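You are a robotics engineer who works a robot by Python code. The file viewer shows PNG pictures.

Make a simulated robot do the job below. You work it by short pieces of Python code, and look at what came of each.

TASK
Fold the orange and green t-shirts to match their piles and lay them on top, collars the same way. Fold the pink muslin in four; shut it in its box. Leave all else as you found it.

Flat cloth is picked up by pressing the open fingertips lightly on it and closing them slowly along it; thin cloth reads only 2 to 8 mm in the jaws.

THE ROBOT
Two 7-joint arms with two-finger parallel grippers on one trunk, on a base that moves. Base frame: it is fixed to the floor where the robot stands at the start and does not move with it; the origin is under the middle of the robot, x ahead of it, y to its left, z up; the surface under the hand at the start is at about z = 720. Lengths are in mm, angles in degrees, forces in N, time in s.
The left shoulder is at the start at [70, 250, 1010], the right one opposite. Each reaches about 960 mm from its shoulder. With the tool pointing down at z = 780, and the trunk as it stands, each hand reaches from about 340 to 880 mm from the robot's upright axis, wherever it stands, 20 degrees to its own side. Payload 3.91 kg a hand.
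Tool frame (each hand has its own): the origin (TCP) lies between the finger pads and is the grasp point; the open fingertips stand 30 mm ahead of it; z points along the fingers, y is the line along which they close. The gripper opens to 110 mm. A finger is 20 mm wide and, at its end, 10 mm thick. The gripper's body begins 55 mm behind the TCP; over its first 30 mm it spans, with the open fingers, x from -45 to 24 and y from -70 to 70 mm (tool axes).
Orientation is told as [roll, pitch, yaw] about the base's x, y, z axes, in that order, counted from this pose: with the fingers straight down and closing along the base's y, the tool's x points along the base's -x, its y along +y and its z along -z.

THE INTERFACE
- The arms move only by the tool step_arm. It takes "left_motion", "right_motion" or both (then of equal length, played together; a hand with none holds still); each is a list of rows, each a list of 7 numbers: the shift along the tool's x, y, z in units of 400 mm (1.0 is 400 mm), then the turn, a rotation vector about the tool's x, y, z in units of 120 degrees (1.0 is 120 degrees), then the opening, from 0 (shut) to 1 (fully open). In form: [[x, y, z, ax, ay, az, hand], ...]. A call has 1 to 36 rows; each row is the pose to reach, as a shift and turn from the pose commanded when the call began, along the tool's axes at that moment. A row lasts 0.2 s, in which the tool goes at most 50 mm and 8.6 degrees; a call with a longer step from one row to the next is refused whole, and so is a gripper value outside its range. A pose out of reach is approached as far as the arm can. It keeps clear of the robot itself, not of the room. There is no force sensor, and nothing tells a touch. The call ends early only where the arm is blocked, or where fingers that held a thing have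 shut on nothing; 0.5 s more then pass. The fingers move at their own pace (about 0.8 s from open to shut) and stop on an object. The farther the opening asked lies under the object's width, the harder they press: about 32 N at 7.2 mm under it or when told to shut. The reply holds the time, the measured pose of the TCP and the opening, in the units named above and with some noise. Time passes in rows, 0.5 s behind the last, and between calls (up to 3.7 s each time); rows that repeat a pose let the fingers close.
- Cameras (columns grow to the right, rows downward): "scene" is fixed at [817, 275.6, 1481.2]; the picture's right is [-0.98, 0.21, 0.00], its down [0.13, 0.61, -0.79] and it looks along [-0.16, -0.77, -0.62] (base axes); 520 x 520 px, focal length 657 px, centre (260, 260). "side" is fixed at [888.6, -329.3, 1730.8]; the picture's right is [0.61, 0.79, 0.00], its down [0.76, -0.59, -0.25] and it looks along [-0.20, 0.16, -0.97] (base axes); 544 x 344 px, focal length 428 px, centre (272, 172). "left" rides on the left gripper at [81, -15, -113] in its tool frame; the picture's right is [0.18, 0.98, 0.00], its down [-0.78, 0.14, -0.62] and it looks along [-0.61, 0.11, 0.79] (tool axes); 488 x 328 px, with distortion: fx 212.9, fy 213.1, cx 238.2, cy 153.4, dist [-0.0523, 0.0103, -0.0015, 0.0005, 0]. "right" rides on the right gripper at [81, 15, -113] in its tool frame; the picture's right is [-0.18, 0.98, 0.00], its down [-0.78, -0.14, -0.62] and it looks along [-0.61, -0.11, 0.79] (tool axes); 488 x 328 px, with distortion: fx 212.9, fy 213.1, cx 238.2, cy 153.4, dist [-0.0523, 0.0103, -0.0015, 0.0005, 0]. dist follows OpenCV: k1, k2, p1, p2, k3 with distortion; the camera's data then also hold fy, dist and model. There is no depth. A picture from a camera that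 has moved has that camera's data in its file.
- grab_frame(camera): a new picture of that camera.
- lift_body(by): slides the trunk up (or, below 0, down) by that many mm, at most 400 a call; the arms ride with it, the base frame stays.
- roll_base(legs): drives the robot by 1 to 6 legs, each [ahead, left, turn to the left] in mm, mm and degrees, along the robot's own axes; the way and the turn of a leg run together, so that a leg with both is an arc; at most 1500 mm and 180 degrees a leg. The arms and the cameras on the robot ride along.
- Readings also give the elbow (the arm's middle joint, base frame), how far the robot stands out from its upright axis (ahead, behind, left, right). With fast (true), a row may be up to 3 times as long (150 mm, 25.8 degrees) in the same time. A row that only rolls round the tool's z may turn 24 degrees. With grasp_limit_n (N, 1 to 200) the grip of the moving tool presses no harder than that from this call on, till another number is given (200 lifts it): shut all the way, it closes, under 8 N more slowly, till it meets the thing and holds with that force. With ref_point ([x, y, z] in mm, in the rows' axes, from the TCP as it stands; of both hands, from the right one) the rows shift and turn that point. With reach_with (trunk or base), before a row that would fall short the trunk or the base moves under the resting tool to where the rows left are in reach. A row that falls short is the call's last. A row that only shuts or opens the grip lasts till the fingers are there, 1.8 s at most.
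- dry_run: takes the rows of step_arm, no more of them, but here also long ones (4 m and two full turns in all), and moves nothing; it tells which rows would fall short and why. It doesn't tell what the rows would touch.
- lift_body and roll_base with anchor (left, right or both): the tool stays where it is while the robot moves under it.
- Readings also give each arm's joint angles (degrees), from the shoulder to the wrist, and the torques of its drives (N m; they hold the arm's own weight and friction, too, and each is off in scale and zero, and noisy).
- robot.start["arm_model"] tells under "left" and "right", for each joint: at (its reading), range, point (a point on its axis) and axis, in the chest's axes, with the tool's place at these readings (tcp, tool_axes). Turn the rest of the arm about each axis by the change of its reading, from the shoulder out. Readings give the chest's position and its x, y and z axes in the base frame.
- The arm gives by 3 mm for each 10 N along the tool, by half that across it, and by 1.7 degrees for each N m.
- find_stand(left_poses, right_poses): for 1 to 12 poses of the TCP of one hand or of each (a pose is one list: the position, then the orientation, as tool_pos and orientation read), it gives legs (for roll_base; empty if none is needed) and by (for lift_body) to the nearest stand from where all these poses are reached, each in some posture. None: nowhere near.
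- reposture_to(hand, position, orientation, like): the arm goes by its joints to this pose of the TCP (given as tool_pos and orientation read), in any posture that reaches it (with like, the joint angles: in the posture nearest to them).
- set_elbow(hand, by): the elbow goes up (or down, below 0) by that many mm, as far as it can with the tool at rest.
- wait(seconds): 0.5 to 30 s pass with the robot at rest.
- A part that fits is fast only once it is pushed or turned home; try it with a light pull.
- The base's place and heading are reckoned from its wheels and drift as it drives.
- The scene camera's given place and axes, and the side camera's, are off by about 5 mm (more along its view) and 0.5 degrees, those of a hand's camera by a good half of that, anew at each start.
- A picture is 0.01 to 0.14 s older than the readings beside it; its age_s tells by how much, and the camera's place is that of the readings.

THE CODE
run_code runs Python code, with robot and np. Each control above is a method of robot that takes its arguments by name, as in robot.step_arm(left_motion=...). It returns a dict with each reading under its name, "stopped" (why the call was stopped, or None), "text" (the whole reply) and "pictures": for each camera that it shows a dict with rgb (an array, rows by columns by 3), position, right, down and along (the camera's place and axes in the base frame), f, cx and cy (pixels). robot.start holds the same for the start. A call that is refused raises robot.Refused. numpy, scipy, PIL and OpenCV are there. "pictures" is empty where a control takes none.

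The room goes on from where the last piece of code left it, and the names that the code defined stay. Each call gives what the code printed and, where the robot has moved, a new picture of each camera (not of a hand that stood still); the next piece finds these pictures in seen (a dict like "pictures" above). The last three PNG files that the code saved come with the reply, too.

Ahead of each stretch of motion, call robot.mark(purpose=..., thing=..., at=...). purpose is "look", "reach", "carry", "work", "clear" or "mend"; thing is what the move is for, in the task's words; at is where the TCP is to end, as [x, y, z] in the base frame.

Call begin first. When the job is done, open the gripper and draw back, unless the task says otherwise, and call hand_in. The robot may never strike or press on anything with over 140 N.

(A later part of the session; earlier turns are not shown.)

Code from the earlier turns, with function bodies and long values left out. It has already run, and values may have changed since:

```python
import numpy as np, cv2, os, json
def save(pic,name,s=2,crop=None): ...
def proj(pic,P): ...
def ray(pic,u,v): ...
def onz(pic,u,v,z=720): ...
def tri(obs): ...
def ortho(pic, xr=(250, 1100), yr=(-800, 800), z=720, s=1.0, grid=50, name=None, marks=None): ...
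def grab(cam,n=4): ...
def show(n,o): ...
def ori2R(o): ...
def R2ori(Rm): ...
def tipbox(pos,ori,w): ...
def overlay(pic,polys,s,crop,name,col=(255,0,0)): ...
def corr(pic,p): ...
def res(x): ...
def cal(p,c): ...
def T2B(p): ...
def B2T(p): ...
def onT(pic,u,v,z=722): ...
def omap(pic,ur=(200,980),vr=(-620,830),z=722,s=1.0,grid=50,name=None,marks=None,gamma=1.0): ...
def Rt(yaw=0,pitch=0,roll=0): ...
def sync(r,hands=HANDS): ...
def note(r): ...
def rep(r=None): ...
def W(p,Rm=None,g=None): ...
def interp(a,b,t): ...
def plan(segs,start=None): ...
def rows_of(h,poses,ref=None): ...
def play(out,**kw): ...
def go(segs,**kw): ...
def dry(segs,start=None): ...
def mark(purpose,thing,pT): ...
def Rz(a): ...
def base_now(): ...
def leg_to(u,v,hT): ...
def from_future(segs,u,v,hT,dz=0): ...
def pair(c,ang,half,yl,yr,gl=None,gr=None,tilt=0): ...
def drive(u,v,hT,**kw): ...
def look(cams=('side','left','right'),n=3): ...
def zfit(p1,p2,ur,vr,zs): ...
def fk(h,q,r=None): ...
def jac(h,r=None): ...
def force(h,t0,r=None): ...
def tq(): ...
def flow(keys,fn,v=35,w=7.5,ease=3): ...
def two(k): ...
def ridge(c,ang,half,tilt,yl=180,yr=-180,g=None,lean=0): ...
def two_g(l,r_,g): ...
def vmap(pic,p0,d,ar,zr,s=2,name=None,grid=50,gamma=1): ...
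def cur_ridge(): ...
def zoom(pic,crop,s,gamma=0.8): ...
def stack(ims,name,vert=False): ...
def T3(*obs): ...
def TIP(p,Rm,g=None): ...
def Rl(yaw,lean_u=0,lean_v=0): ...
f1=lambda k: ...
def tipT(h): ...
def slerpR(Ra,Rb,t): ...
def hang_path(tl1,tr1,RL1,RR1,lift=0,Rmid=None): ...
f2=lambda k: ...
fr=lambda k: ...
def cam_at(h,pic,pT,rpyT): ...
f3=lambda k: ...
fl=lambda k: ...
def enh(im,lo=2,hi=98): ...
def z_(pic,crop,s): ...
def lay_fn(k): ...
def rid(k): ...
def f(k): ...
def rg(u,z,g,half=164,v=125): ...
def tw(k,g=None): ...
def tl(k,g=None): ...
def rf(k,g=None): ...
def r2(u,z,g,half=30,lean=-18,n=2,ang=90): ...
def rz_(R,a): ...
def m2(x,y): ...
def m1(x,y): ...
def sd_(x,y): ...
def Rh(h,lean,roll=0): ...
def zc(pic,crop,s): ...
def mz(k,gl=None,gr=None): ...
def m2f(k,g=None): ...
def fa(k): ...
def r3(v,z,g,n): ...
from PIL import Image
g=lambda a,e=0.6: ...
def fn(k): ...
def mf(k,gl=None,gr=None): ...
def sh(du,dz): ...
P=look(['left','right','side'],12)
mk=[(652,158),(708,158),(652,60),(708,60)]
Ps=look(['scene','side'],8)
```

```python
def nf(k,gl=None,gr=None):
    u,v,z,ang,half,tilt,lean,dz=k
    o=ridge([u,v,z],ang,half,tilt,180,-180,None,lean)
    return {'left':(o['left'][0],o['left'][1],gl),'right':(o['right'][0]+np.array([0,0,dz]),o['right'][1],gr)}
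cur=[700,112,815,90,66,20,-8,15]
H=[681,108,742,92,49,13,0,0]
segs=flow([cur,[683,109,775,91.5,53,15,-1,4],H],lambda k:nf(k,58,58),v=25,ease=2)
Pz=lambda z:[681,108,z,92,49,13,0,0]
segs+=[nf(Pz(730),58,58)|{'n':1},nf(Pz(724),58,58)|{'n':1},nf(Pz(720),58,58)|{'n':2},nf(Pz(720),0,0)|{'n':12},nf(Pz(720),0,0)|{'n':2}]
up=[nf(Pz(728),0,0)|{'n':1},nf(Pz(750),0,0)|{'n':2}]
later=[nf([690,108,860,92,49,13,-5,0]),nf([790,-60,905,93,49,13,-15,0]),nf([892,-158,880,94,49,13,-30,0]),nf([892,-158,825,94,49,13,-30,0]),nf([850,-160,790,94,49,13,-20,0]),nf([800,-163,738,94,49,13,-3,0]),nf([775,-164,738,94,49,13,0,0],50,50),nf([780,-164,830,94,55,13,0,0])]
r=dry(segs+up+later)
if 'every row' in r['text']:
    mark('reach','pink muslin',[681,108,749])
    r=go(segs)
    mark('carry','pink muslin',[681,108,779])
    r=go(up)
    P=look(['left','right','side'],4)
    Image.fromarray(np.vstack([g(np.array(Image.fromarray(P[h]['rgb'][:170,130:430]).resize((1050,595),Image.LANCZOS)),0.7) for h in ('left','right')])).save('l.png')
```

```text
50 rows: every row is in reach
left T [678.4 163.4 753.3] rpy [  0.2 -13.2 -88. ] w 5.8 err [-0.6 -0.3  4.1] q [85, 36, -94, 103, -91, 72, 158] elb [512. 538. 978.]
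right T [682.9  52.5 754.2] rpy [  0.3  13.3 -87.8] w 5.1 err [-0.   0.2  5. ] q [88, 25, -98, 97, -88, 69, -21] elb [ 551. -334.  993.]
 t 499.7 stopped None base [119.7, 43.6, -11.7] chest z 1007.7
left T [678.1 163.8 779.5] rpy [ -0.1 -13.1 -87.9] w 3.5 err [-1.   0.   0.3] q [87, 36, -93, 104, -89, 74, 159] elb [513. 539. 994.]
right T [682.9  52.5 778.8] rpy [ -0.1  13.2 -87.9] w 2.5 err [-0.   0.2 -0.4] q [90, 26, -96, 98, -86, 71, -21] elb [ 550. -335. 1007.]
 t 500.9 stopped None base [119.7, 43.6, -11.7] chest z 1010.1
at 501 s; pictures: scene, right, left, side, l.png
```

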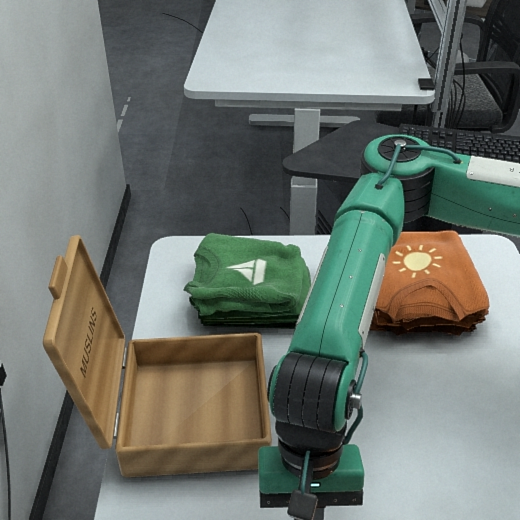

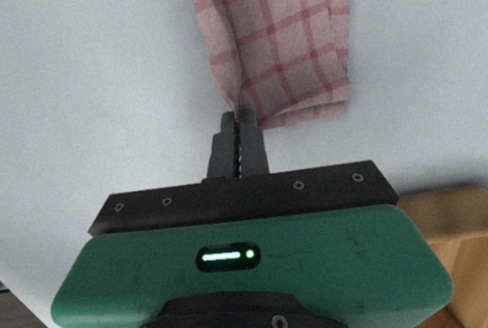

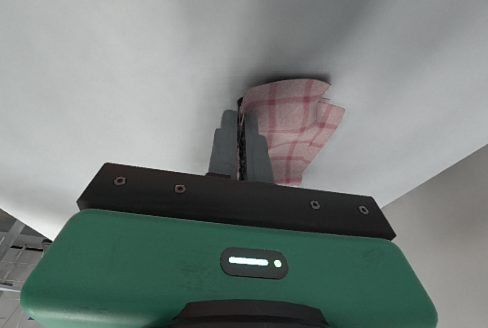

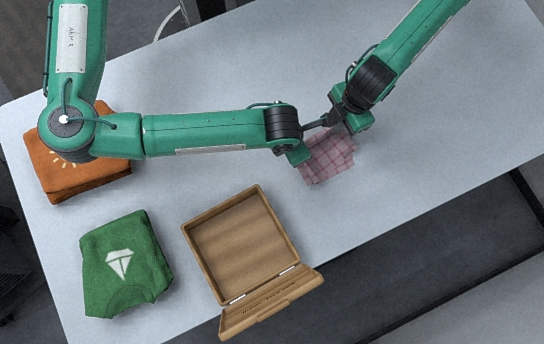

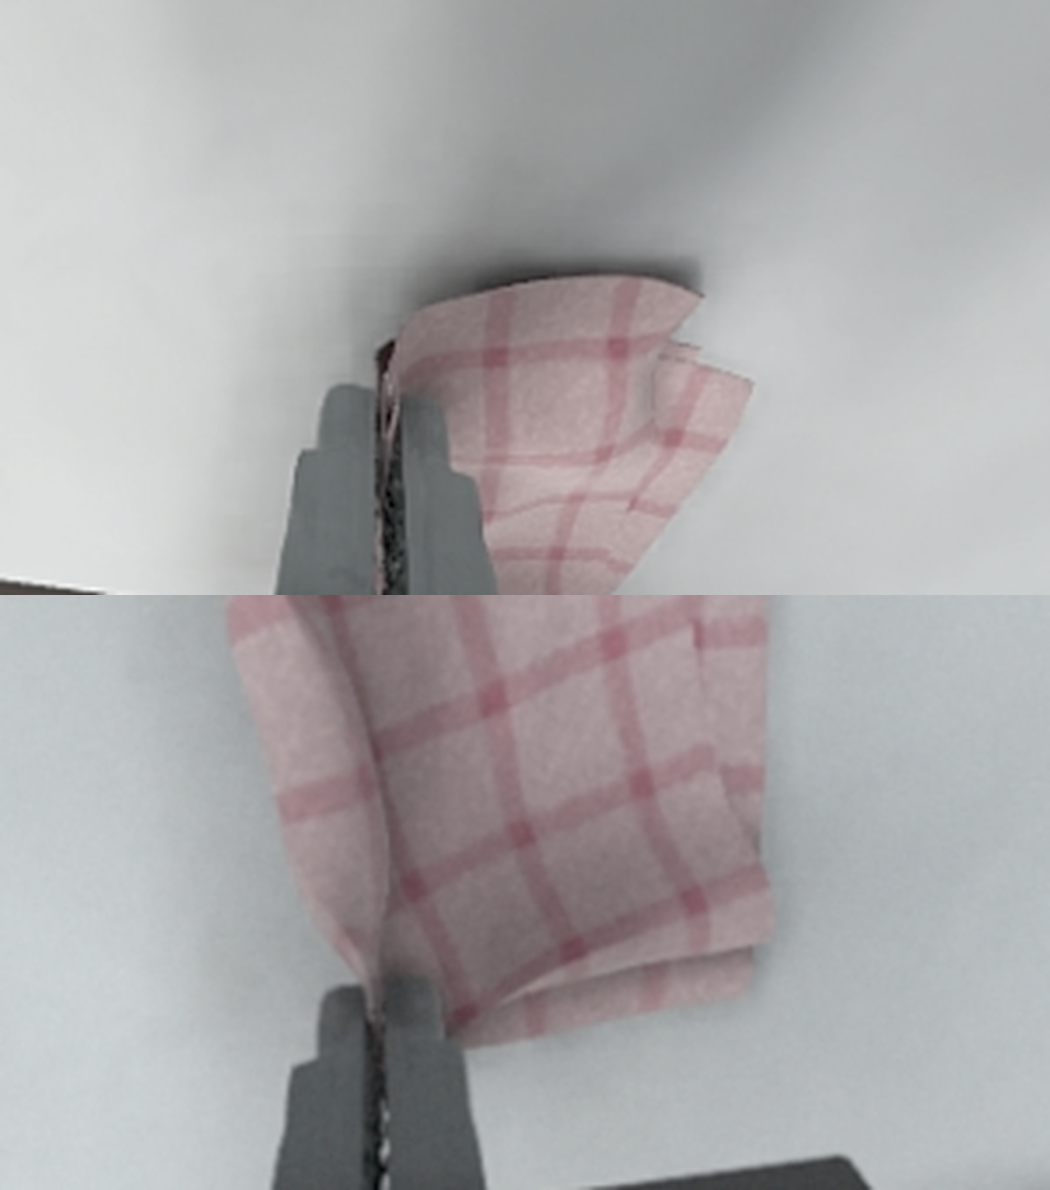

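```python
keys=[[681,108,750,92,49,13,0,0],[712,102,830,92,50,13,-4,0],[765,25,893,93,50,13,-12,0],[825,-100,895,94,50,13,-20,0],[862,-160,882,94,50,13,-25,0]]
segs=flow(keys,nf,v=30,ease=3)
r=dry(segs)
if 'every row' in r['text']:
    mark('carry','pink muslin',[850,-160,908])
    r=go(segs+[segs[-1]])
```

```text
17 rows: every row is in reach
left T [ 844.8 -107.3  909. ] rpy [ 25.4 -11.9 -91.9] w 3.5 err [-0.9 -3.1  0.5] q [98, -7, -92, 55, -99, 70, 156] elb [ 569.  250. 1063.]
right T [ 853.5 -218.8  907.3] rpy [ 25.6  12.1 -80.4] w 2.5 err [-0.1 -1.3 -1.2] q [96, 48, -89, 83, -88, 68, -61] elb [ 463. -464. 1039.]
 t 504.8 stopped None base [119.7, 43.6, -11.7] chest z 1008.0
at 505 s; pictures: scene, right, left, side
```

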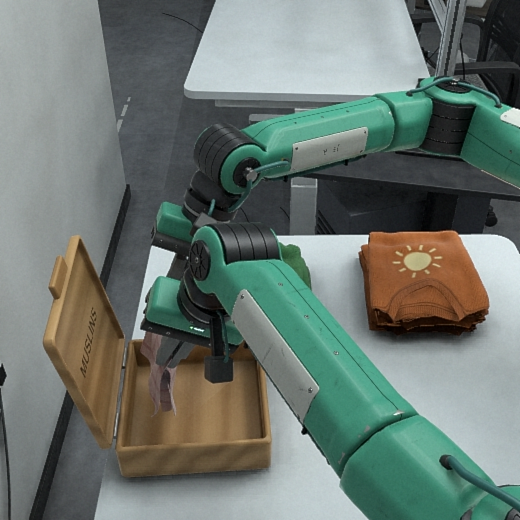

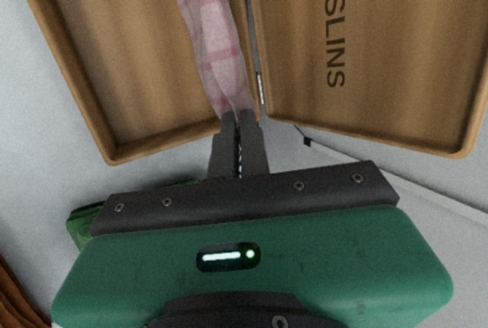

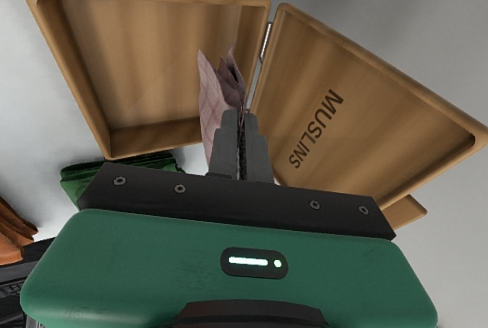

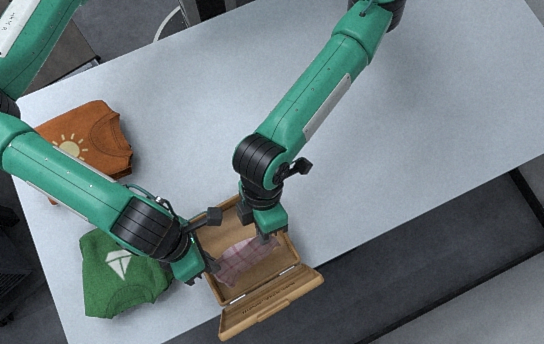

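```python
P=look(['left','right','side','scene'],5)
Image.fromarray(np.hstack([g(zc(P['left'],(170,0,310,150),5),0.7),g(zc(P['right'],(170,0,310,150),5),0.8)])).save('l.png')
Image.fromarray(np.hstack([omap(P[c],(700,990),(-300,-30),z=775,s=2.2) for c in ('left','right')])).save('b.png')
Image.fromarray(np.hstack([zc(P['side'],(190,190,310,310),6),g(zc(P['scene'],(110,320,230,440),6),0.8)])).save('m.png')
```

```text
at 505 s; pictures: l.png, b.png, m.png
```

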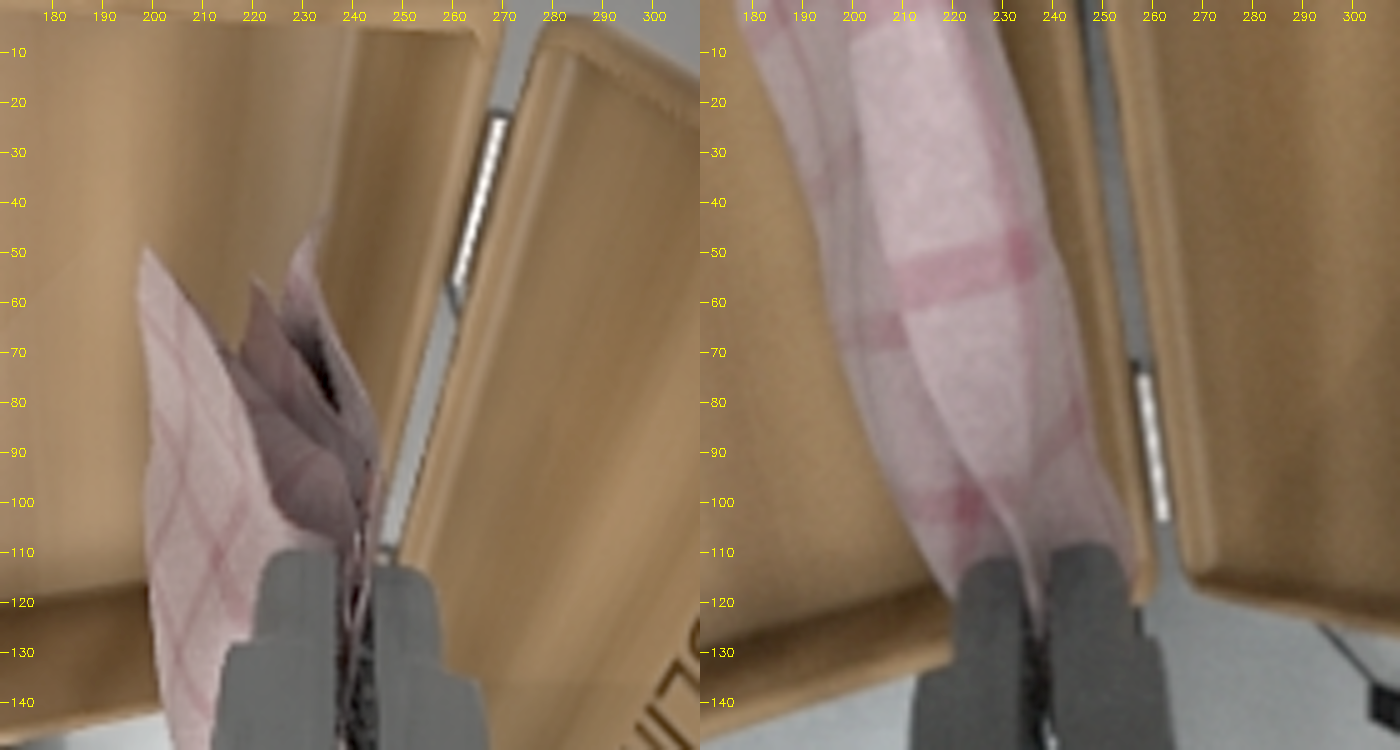

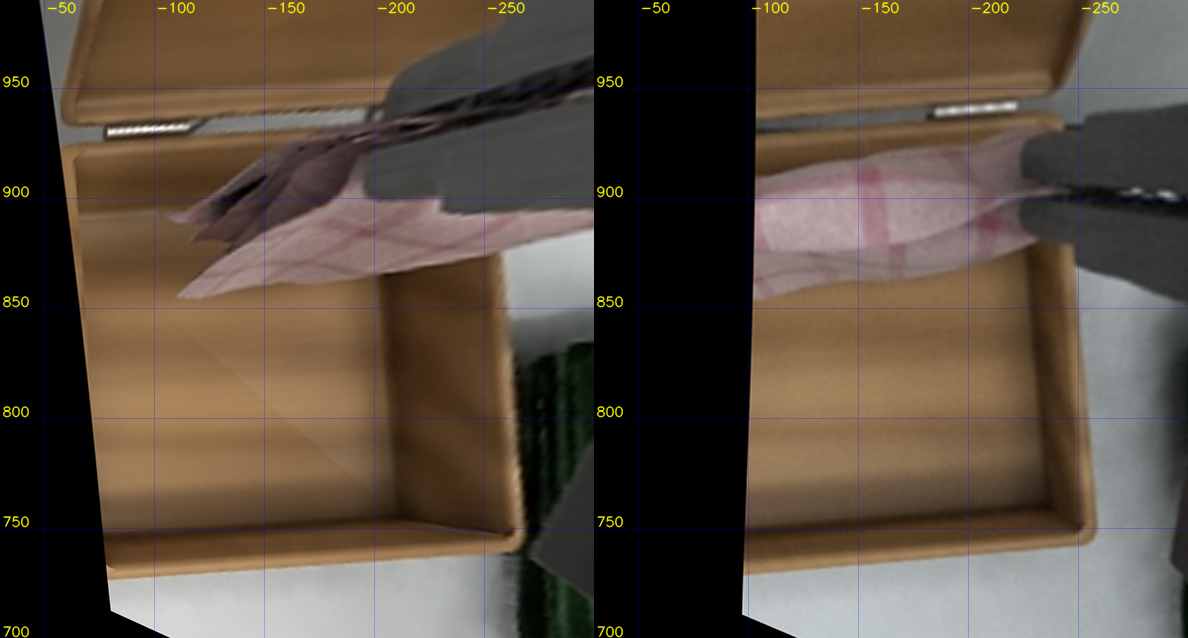

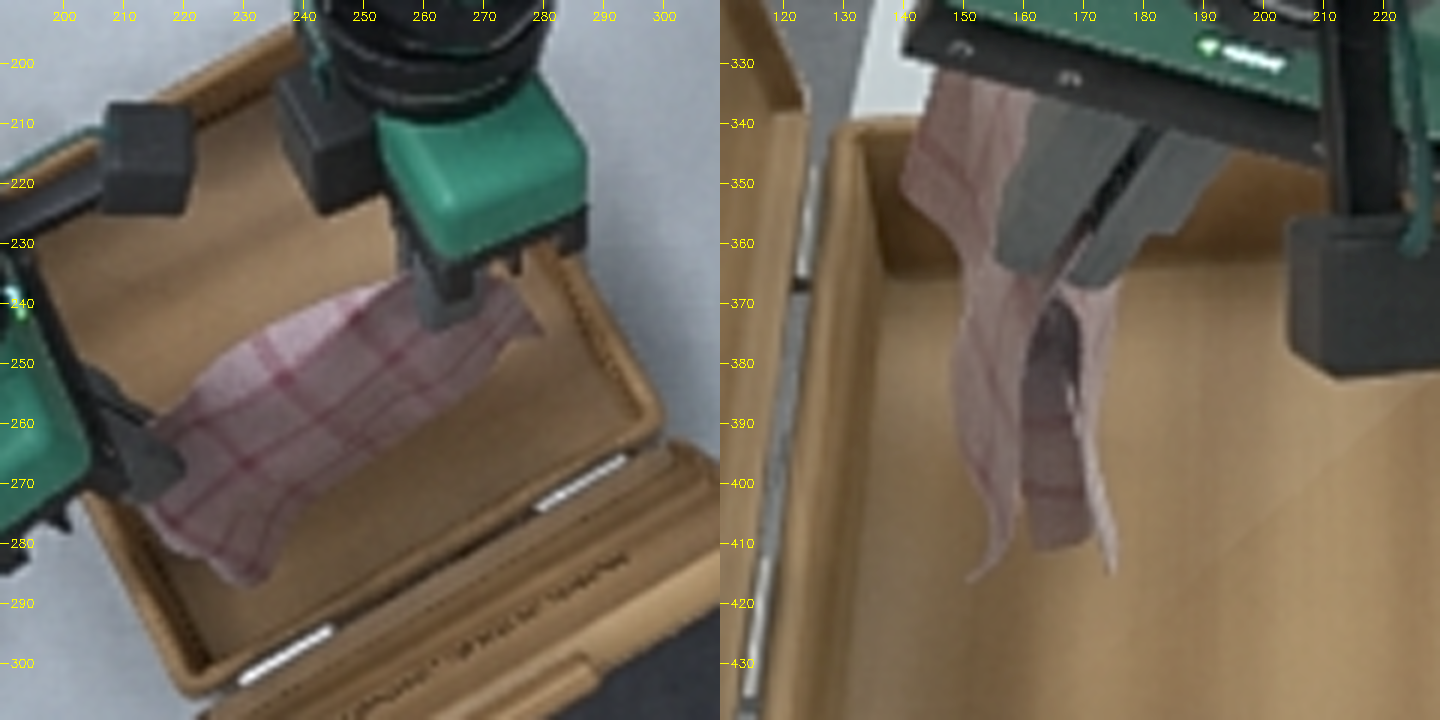

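```python
print('A',T3((P['left'],233,44),(P['side'],280,245),(P['scene'],150,416)))
print('A',T3((P['left'],233,44),(P['side'],280,245)))
print('D',T3((P['left'],199,49),(P['scene'],175,415)))
print('right low',T3((P['side'],231,287),(P['scene'],139.5,350)))
for z in (775,785,795): print(z,'B',onT(P['left'],220,54,z),'C',onT(P['scene'],165,411,z),'A',onT(P['left'],233,44,z),'D',onT(P['left'],199,49,z), onT(P['side'],213,280,z))
print(tipT('left'),tipT('right'))
print('lid top L',T3((P['left'],487,137),(P['side'],324,282)) )
Image.fromarray(g(zc(P['left'],(188,35,262,125),12),0.6)).save('l.png')
```

```text
A (array([873. , -87.8, 809.8]), array([2.1, 3.4, 1.6]))
A (array([872. , -87.9, 812.7]), array([2.5, 2.5]))
D (array([845.5, -96.3, 800.9]), array([1.9, 1.9]))
right low (array([ 905. , -218.8,  790.7]), array([2.4, 2.4]))
775 B [ 879.88317828 -114.7916933   775.        ] C [ 861.77652003 -121.71630746  775.        ] A [ 892.76174908 -103.1129514   775.        ] D [ 855.79480704 -110.19752618  775.        ] [ 872.31340327 -249.70098008  775.        ]
785 B [ 875.42894252 -109.69919921  785.        ] C [ 860.07206937 -113.75119654  785.        ] A [887.69802109 -98.57316634 785.        ] D [ 852.48057938 -105.322456    785.        ] [ 872.9564117 -248.5192201  785.       ]
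795 B [ 870.97470676 -104.60670512  795.        ] C [ 858.3676187  -105.78608562  795.        ] A [882.6342931  -94.03338129 795.        ] D [ 849.16635172 -100.44738581  795.        ] [ 873.59942012 -247.33746012  795.        ]
[ 858.51217631 -110.12179749  882.        ] [ 865.48782369 -209.87820251  882.        ]
lid top L (array([969.7, -57.1, 971.4]), array([1., 1.]))
at 505 s; pictures: l.png
```

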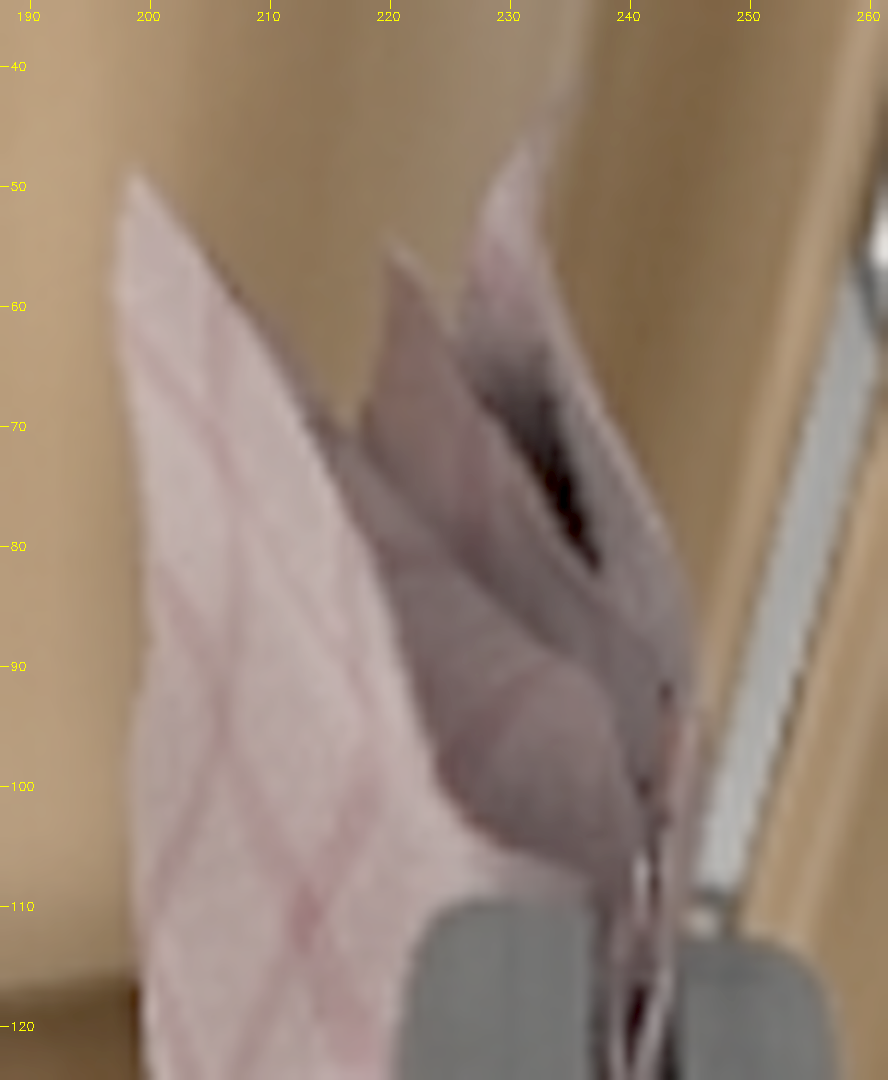

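```python
keys=[[862,-160,882,94,50,13,-25,0],[879,-159,848,94,50,13,-29,0],[878,-159,825,94,50,13,-30,0],[864,-160,810,94,50,13,-27,0],[835,-161,792,94,50,13,-20,0],[800,-163,765,94,50,13,-8,0],[779,-164,738,94,50,13,0,0]]
segs=flow(keys,nf,v=15,w=4,ease=2)
rel=[nf([782,-164,731,94,50,13,0,0]),nf([790,-163.5,731,94,50,13,0,0],46,46),nf([792,-163.5,830,94,52,13,0,0])]
r=dry(segs+rel)
if 'every row' in r['text']:
    mark('carry','pink muslin',[779,-164,767])
    r=go(segs)
    P=look(['left','right','side','scene'],4)
    Image.fromarray(np.vstack([g(np.array(Image.fromarray(P[h]['rgb'][:190,110:440]).resize((990,570),Image.LANCZOS)),0.7) for h in ('left','right')])).save('l.png')
    Image.fromarray(omap(P['side'],(700,990),(-300,-30),z=730,s=3.2)).save('m.png')
```

```text
20 rows: every row is in reach
left T [ 774.3 -109.9  768.6] rpy [  0.  -12.9 -86.2] w 3.7 err [-0.8 -2.5  1.4] q [85, -7, -90, 54, -89, 76, 154] elb [572. 249. 975.]
right T [ 783.2 -222.   766.6] rpy [  0.3  13.4 -86.1] w 2.5 err [ 0.2 -1.4 -0.6] q [87, 47, -94, 82, -80, 77, -61] elb [ 468. -459.  994.]
 t 508.5 stopped None base [119.7, 43.6, -11.7] chest z 1008.6
at 509 s; pictures: scene, right, left, side, l.png, m.png
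```

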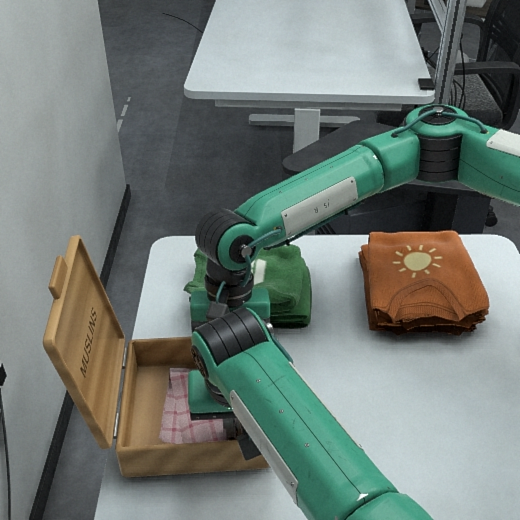

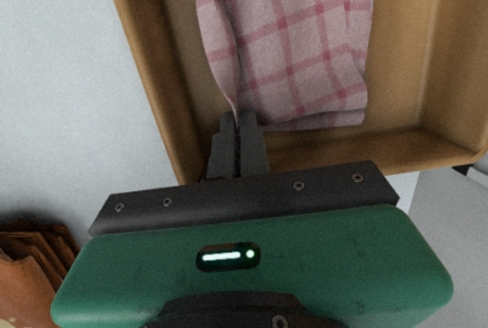

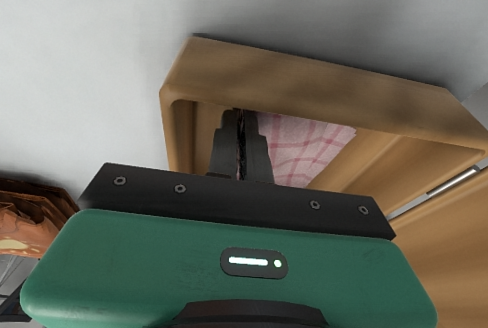

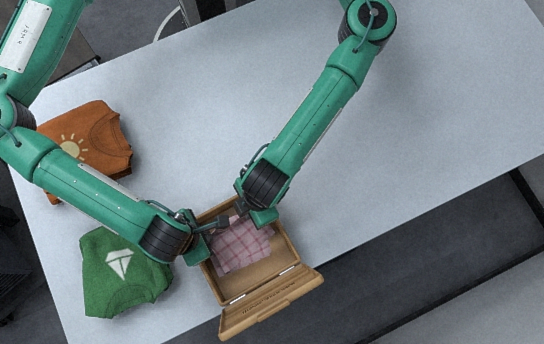

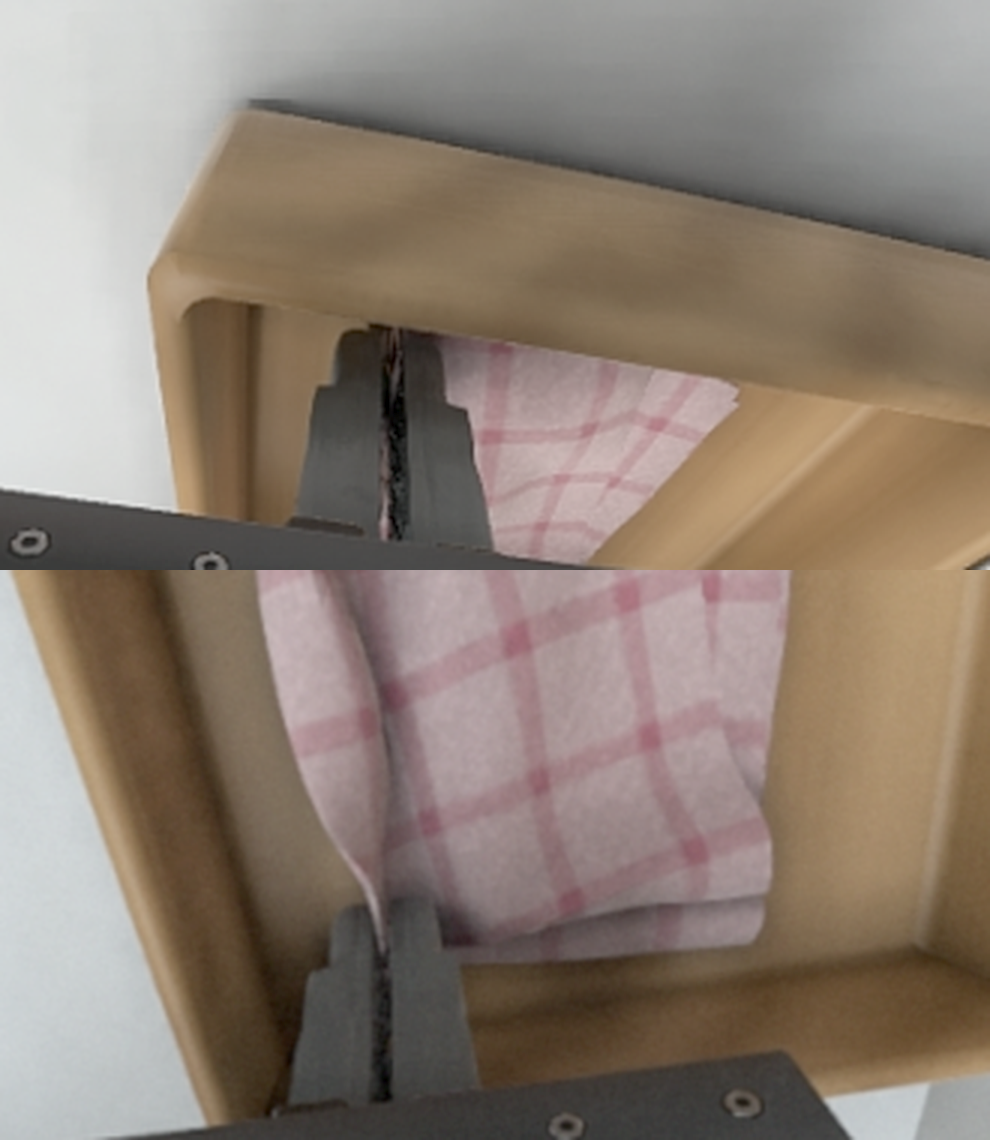

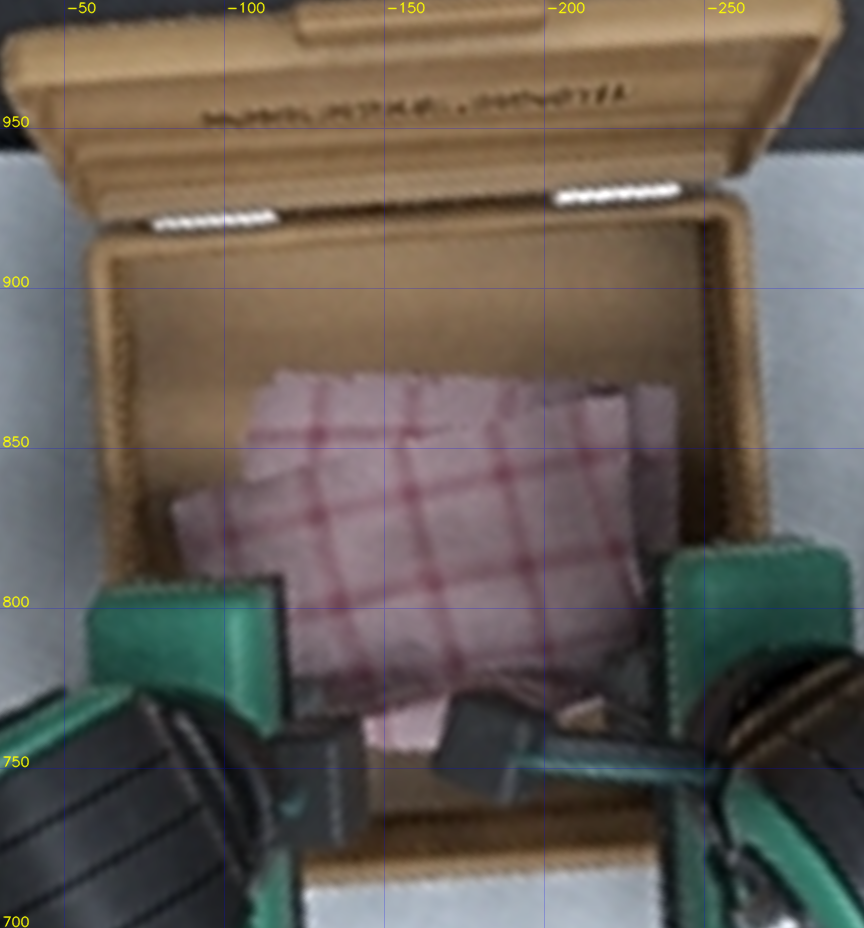

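```python
Image.fromarray(np.hstack([omap(P[c],(710,830),(-280,-50),z=775,s=2.6,grid=10,marks=[tipT(c)[:2]]) for c in ('left','right')])).save('b.png')
print(tipT('left'),tipT('right'))
for c,pts in (('left',[(168,110),(175,150)]),('right',[(145,60),(170,140),(180,170)])):
    print(c,[onT(P[c],*p,775).round(1) for p in pts])
Image.fromarray(np.hstack([zc(P['left'],(150,80,270,190),5),zc(P['right'],(130,80,250,190),5)])).save('l.png')
```

```text
[ 775.51217631 -114.12179749  738.        ] [ 782.48782369 -213.87820251  738.        ]
left [array([730.1, -85.9, 775. ]), array([ 734.1, -118.3,  775. ])]
right [array([ 739.7, -164.9,  775. ]), array([ 742.6, -210.7,  775. ]), array([ 744.2, -231.9,  775. ])]
at 509 s; pictures: b.png, l.png
```

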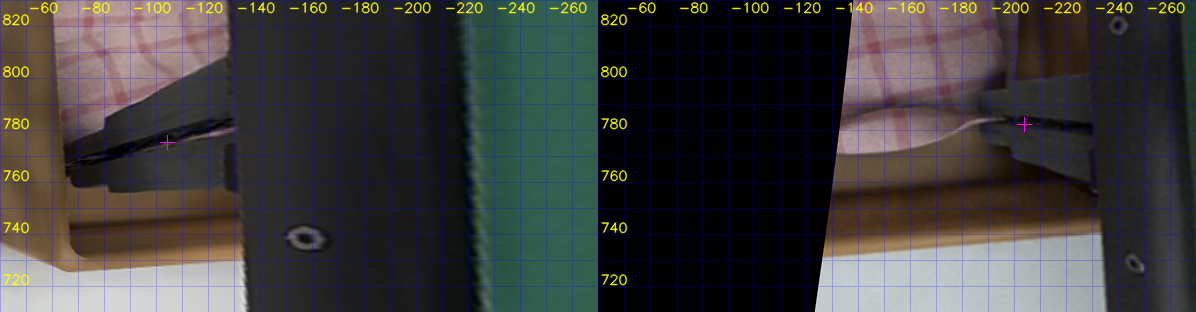

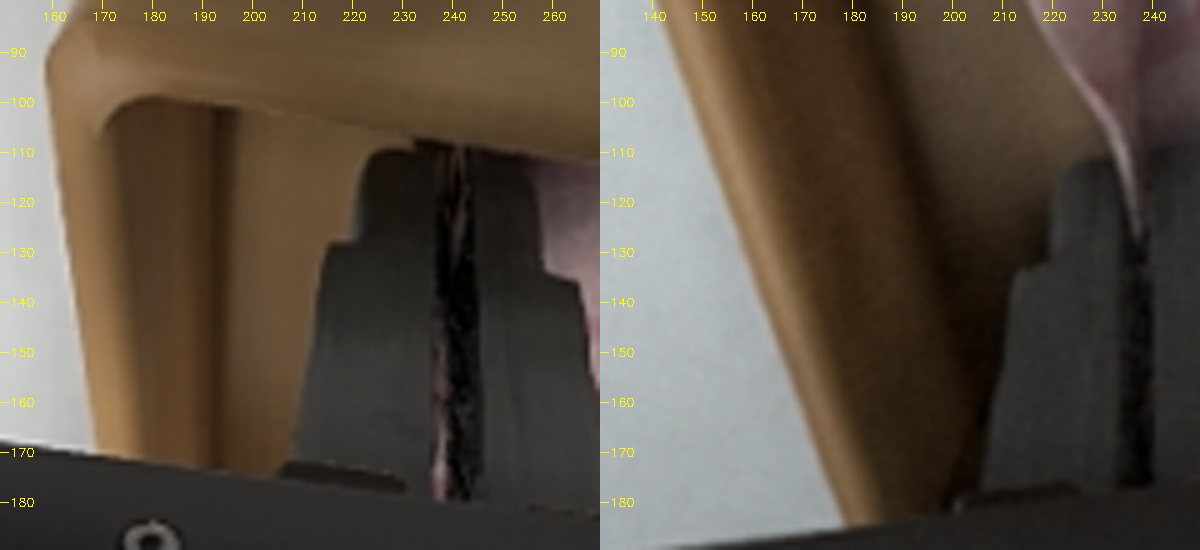

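```python
segs=[nf([780,-163.5,731.5,94,50,13,0,0],0,0)|{'n':2},
      nf([781,-163.5,731.5,94,50,13,0,0],14,14)|{'n':2},
      nf([788,-163,731.5,94,50,13,0,0],44,44)|{'n':6},
      nf([788,-163,731.5,94,50,13,0,0],44,44)|{'n':1}]
segs2=flow([[788,-163,731.5,94,50,13,0,0],[788,-163,790,94,52,13,-1,0],[775,-155,850,94,78,13,-10,10]],lambda k:nf(k,44,44),v=25,ease=2)
r=dry(segs+segs2)
if 'every row' in r['text']:
    mark('clear','pink muslin',[770,-155,880])
    r=go(segs+segs2)
    P=look(['left','right','side','scene'],4)
    Image.fromarray(np.vstack([g(np.array(Image.fromarray(P[h]['rgb'][:190,110:440]).resize((990,570),Image.LANCZOS)),0.7) for h in ('left','right')])).save('l.png')
    Image.fromarray(omap(P['side'],(700,990),(-300,-30),z=730,s=3.2)).save('m.png')
```

```text
19 rows: every row is in reach
left T [763.5 -71.3 878.6] rpy [ 10.1 -12.8 -88.3] w 43.9 err [-0.5 -0.5 -0.2] q [95, 2, -89, 71, -92, 78, 163] elb [ 578.  311. 1044.]
right T [ 775.8 -240.4  888.3] rpy [ 10.4  12.6 -83.7] w 43.9 err [-0.  -0.6 -0.5] q [96, 53, -90, 90, -81, 80, -58] elb [ 435. -488. 1038.]
 t 518.8 stopped None base [119.7, 43.6, -11.7] chest z 1008.9
at 519 s; pictures: scene, right, left, side, l.png, m.png
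```

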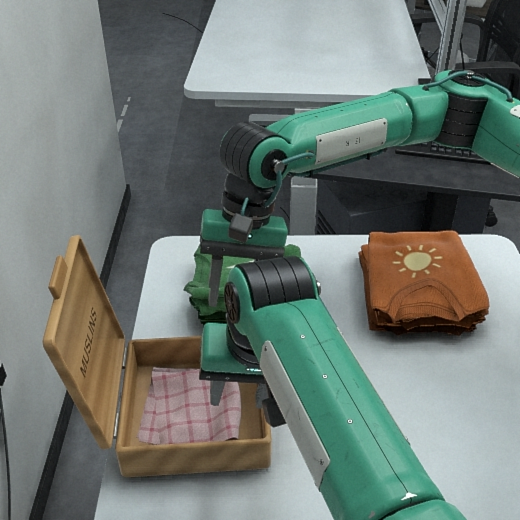

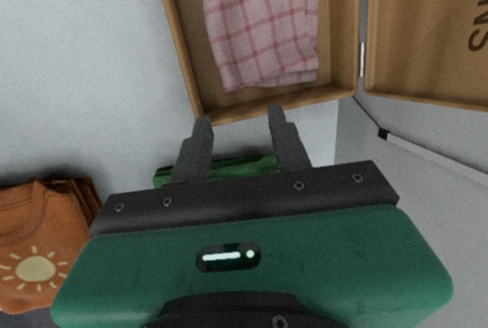

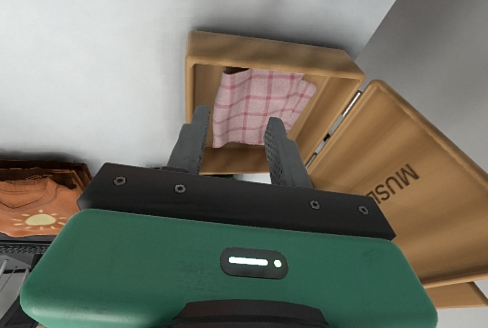

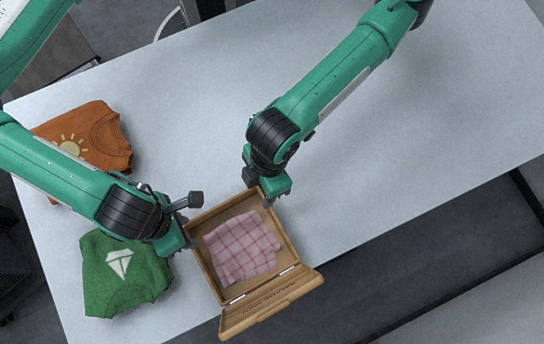

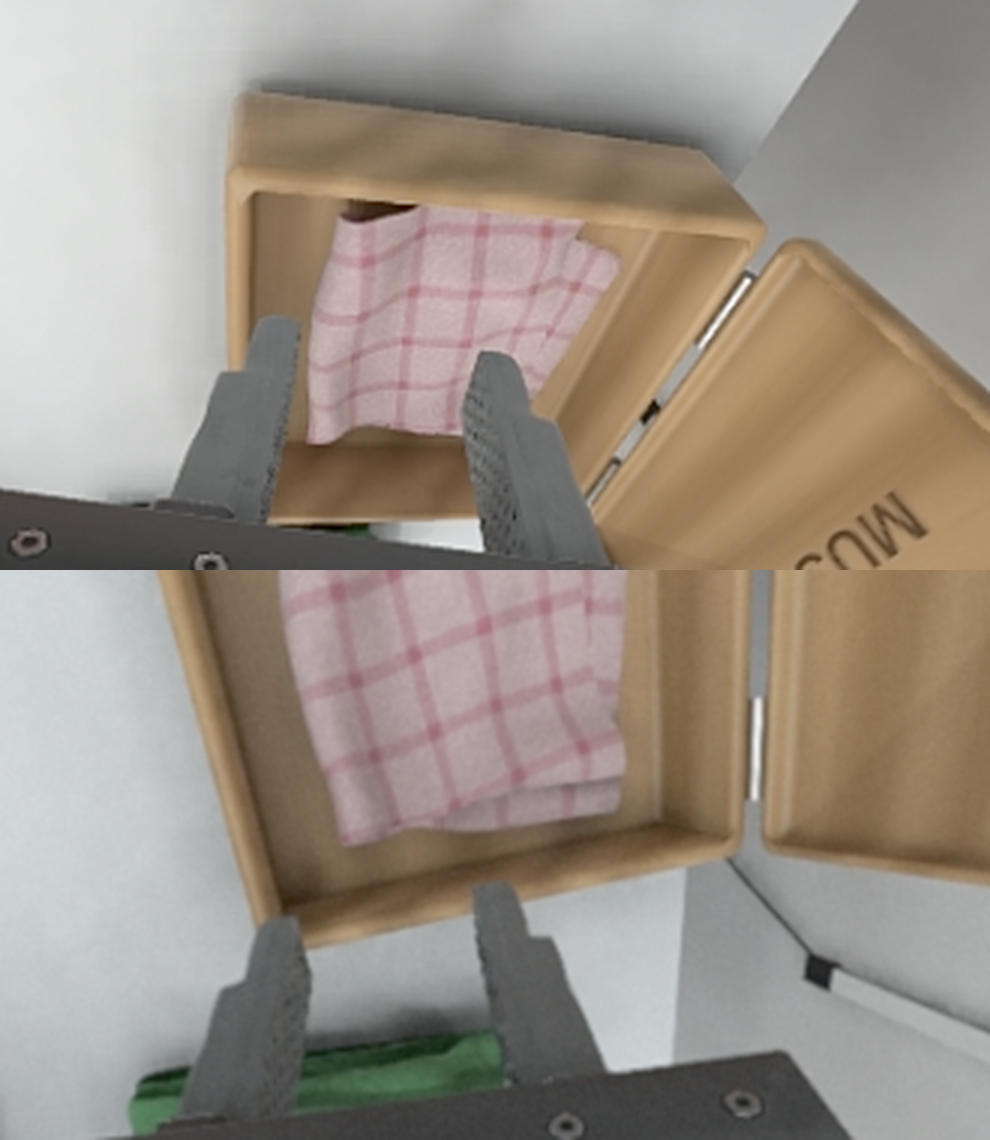

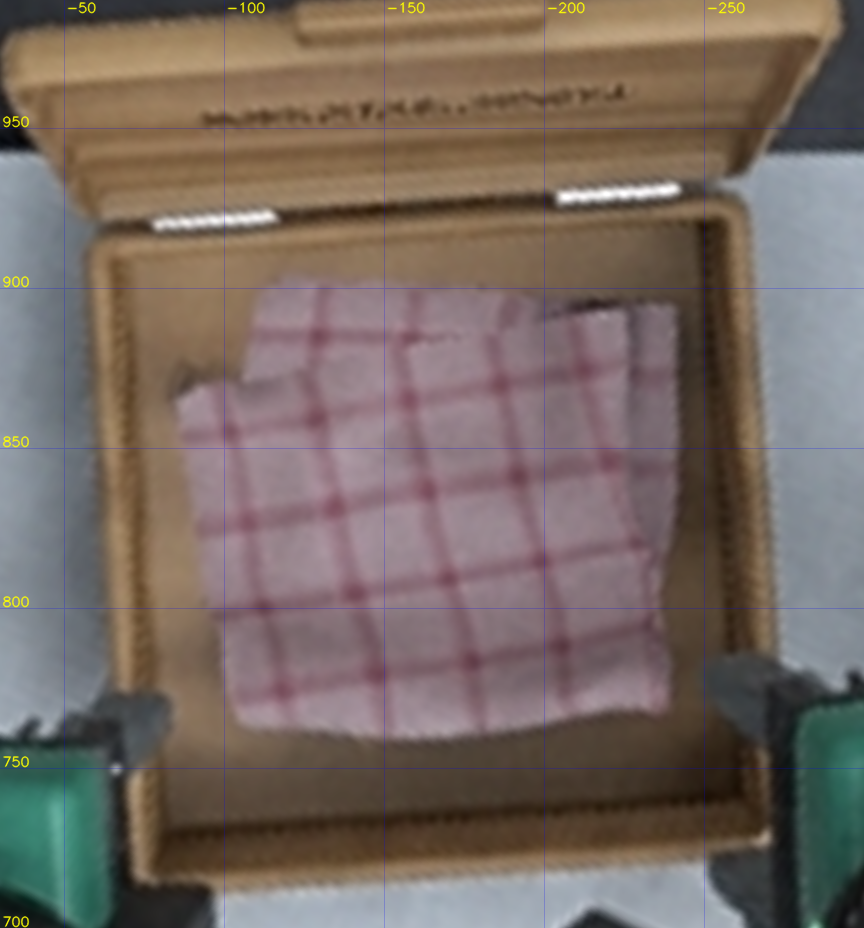

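```python
P=look(['left','right','side','scene'],10)
Image.fromarray(g(zc(P['left'],(205,55,325,155),9),0.9)).save('l.png')
Image.fromarray(g(zc(P['side'],(198,203,290,293),10),0.8)).save('m.png')
Image.fromarray(g(zc(P['scene'],(130,355,250,450),9),0.9)).save('s.png')
```

```text
at 519 s; pictures: l.png, m.png, s.png
```

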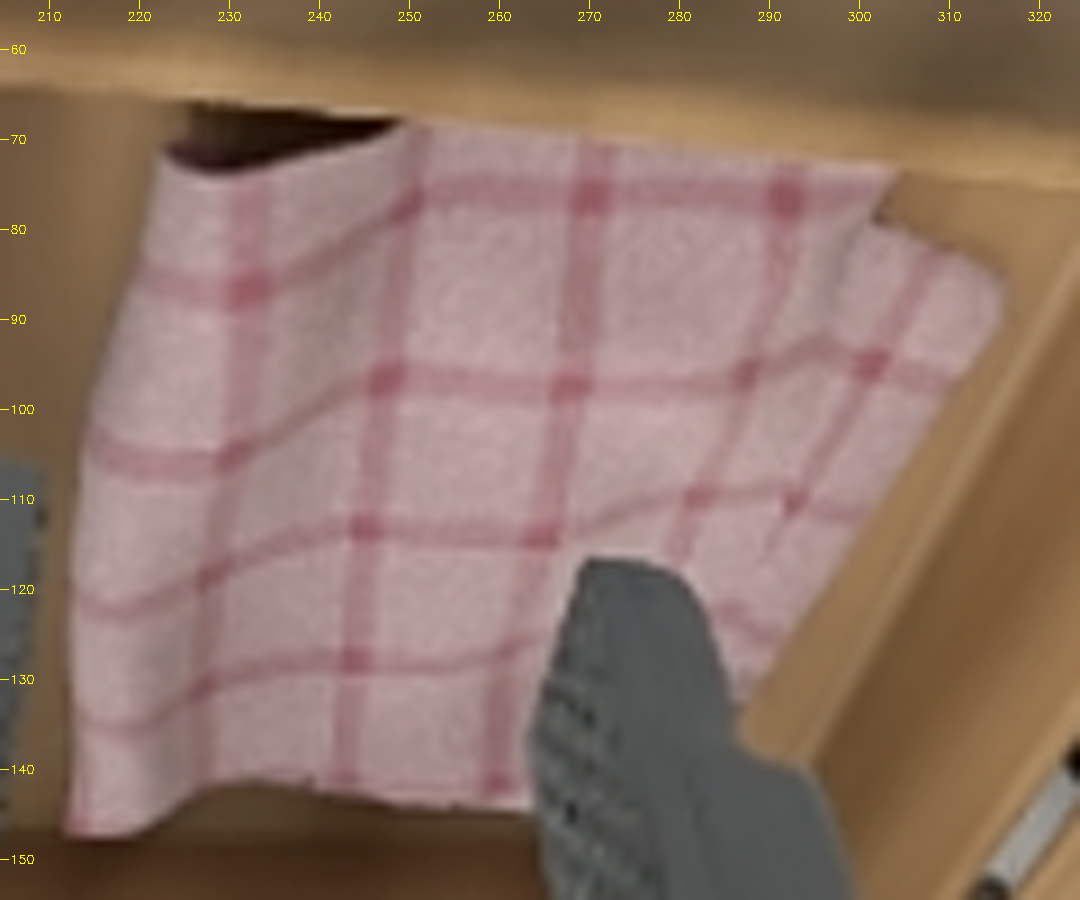

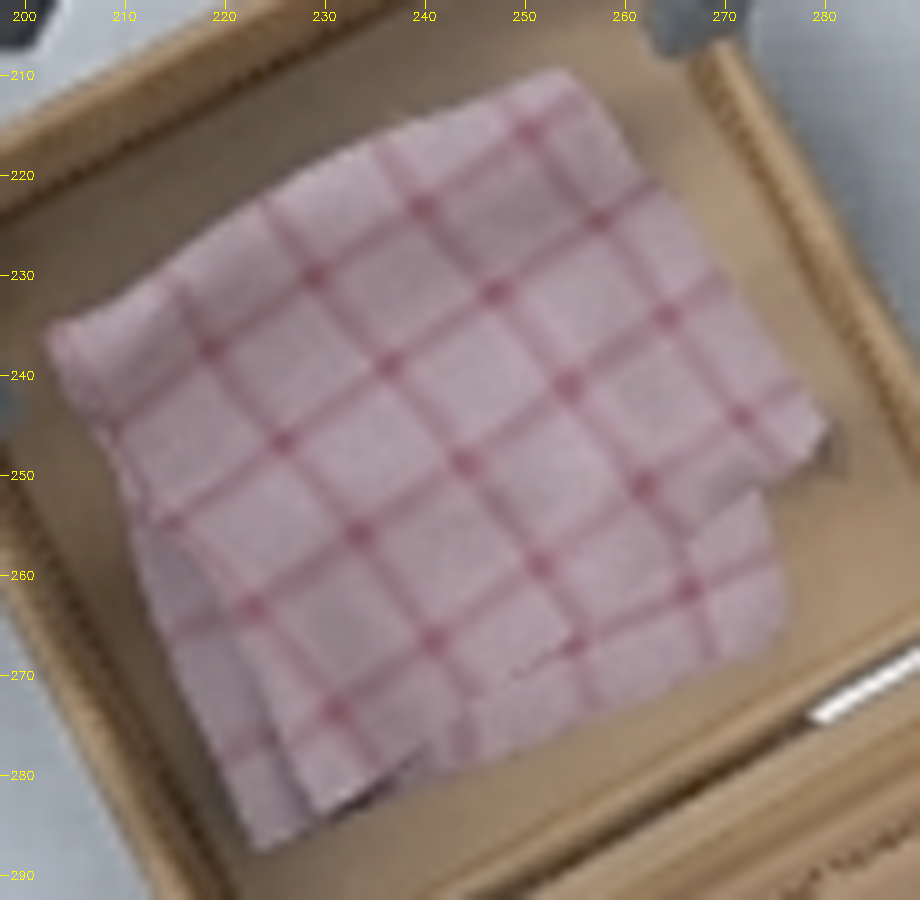

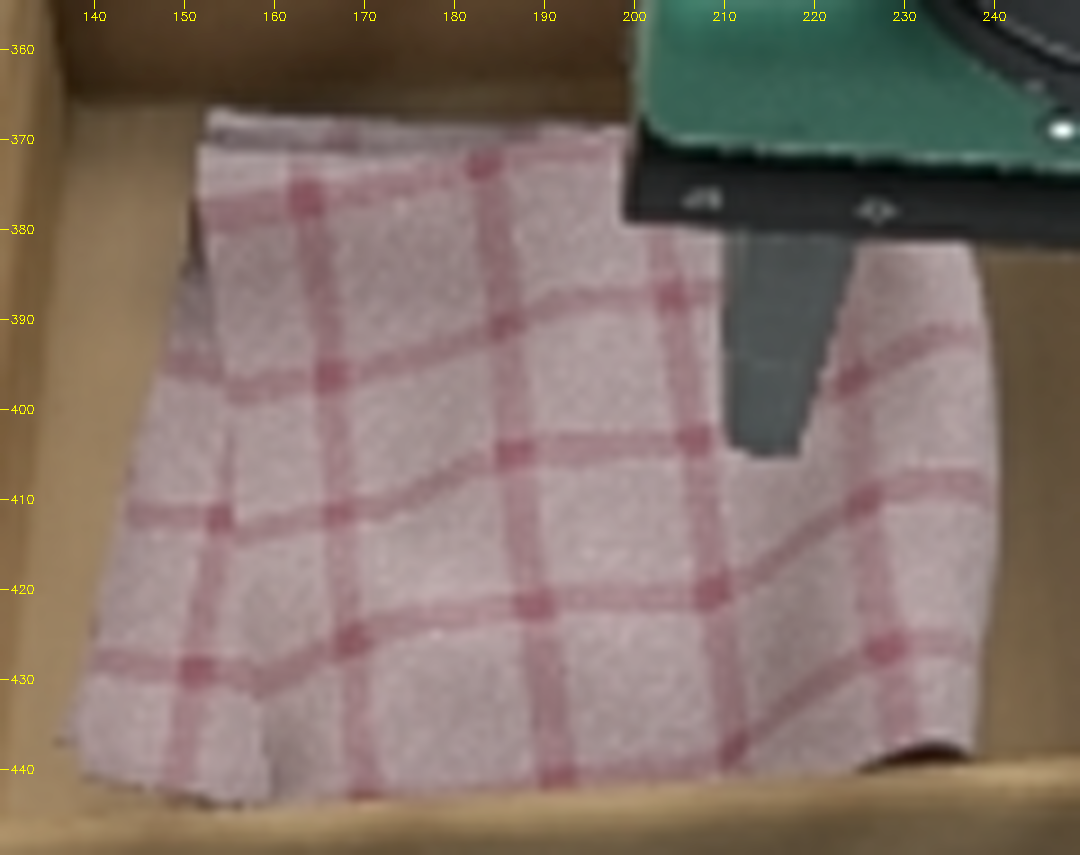

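```python
pts={'11':((292,77),(271.7,244),(170,443)),'12':((270,76.5),(264.5,234),(191,441)),'13':((250,77),(257.5,224.5),(211,437.5)),'14':((232,87),(250.5,215.5),(228,426.5)),
'21':((288,96),(262,251),(168.5,425.5)),'22':((268,97.5),(254.5,241),(188.5,421.5)),'23':((247,96.5),(247,231.5),(208.5,420.5)),'24':((230,105),(239.5,223),(225.5,410)),'B':((301.5,95),(266.5,261.5),(151,429))}
for k,(a,b,c) in pts.items():
    print(k,T3((P['side'],*b),(P['scene'],*c))[0],T3((P['left'],*a),(P['side'],*b))[0])
print('flare',T3((P['side'],231,273.5),(P['scene'],163.5,376.5)))
Image.fromarray(np.hstack([omap(P[c],(740,930),(-260,-60),z=733,s=3,grid=25) for c in ('left','side')])).save('m.png')
```

```text
11 [ 855.5 -101.5  733.4] [857.1 -99.1 735.3]
12 [ 827.7 -106.5  731. ] [ 829.3 -104.5  732.7]
13 [ 800.9 -111.7  731.6] [ 803.2 -109.6  732.9]
14 [ 777.5 -117.8  747.6] [ 779.8 -116.3  749.2]
21 [ 860.2 -128.2  735.9] [ 862.3 -125.8  738.6]
22 [ 832.9 -134.   737.4] [ 834.8 -132.   739.1]
23 [ 805.5 -140.3  731.6] [ 807.5 -138.5  733.5]
24 [ 782.  -147.6  745.2] [ 784.1 -146.2  745.6]
B [ 885.2 -129.   727.2] [ 887.1 -126.6  730.3]
flare (array([ 875.6, -211.6,  741.9]), array([0.9, 0.9]))
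at 519 s; pictures: m.png
```

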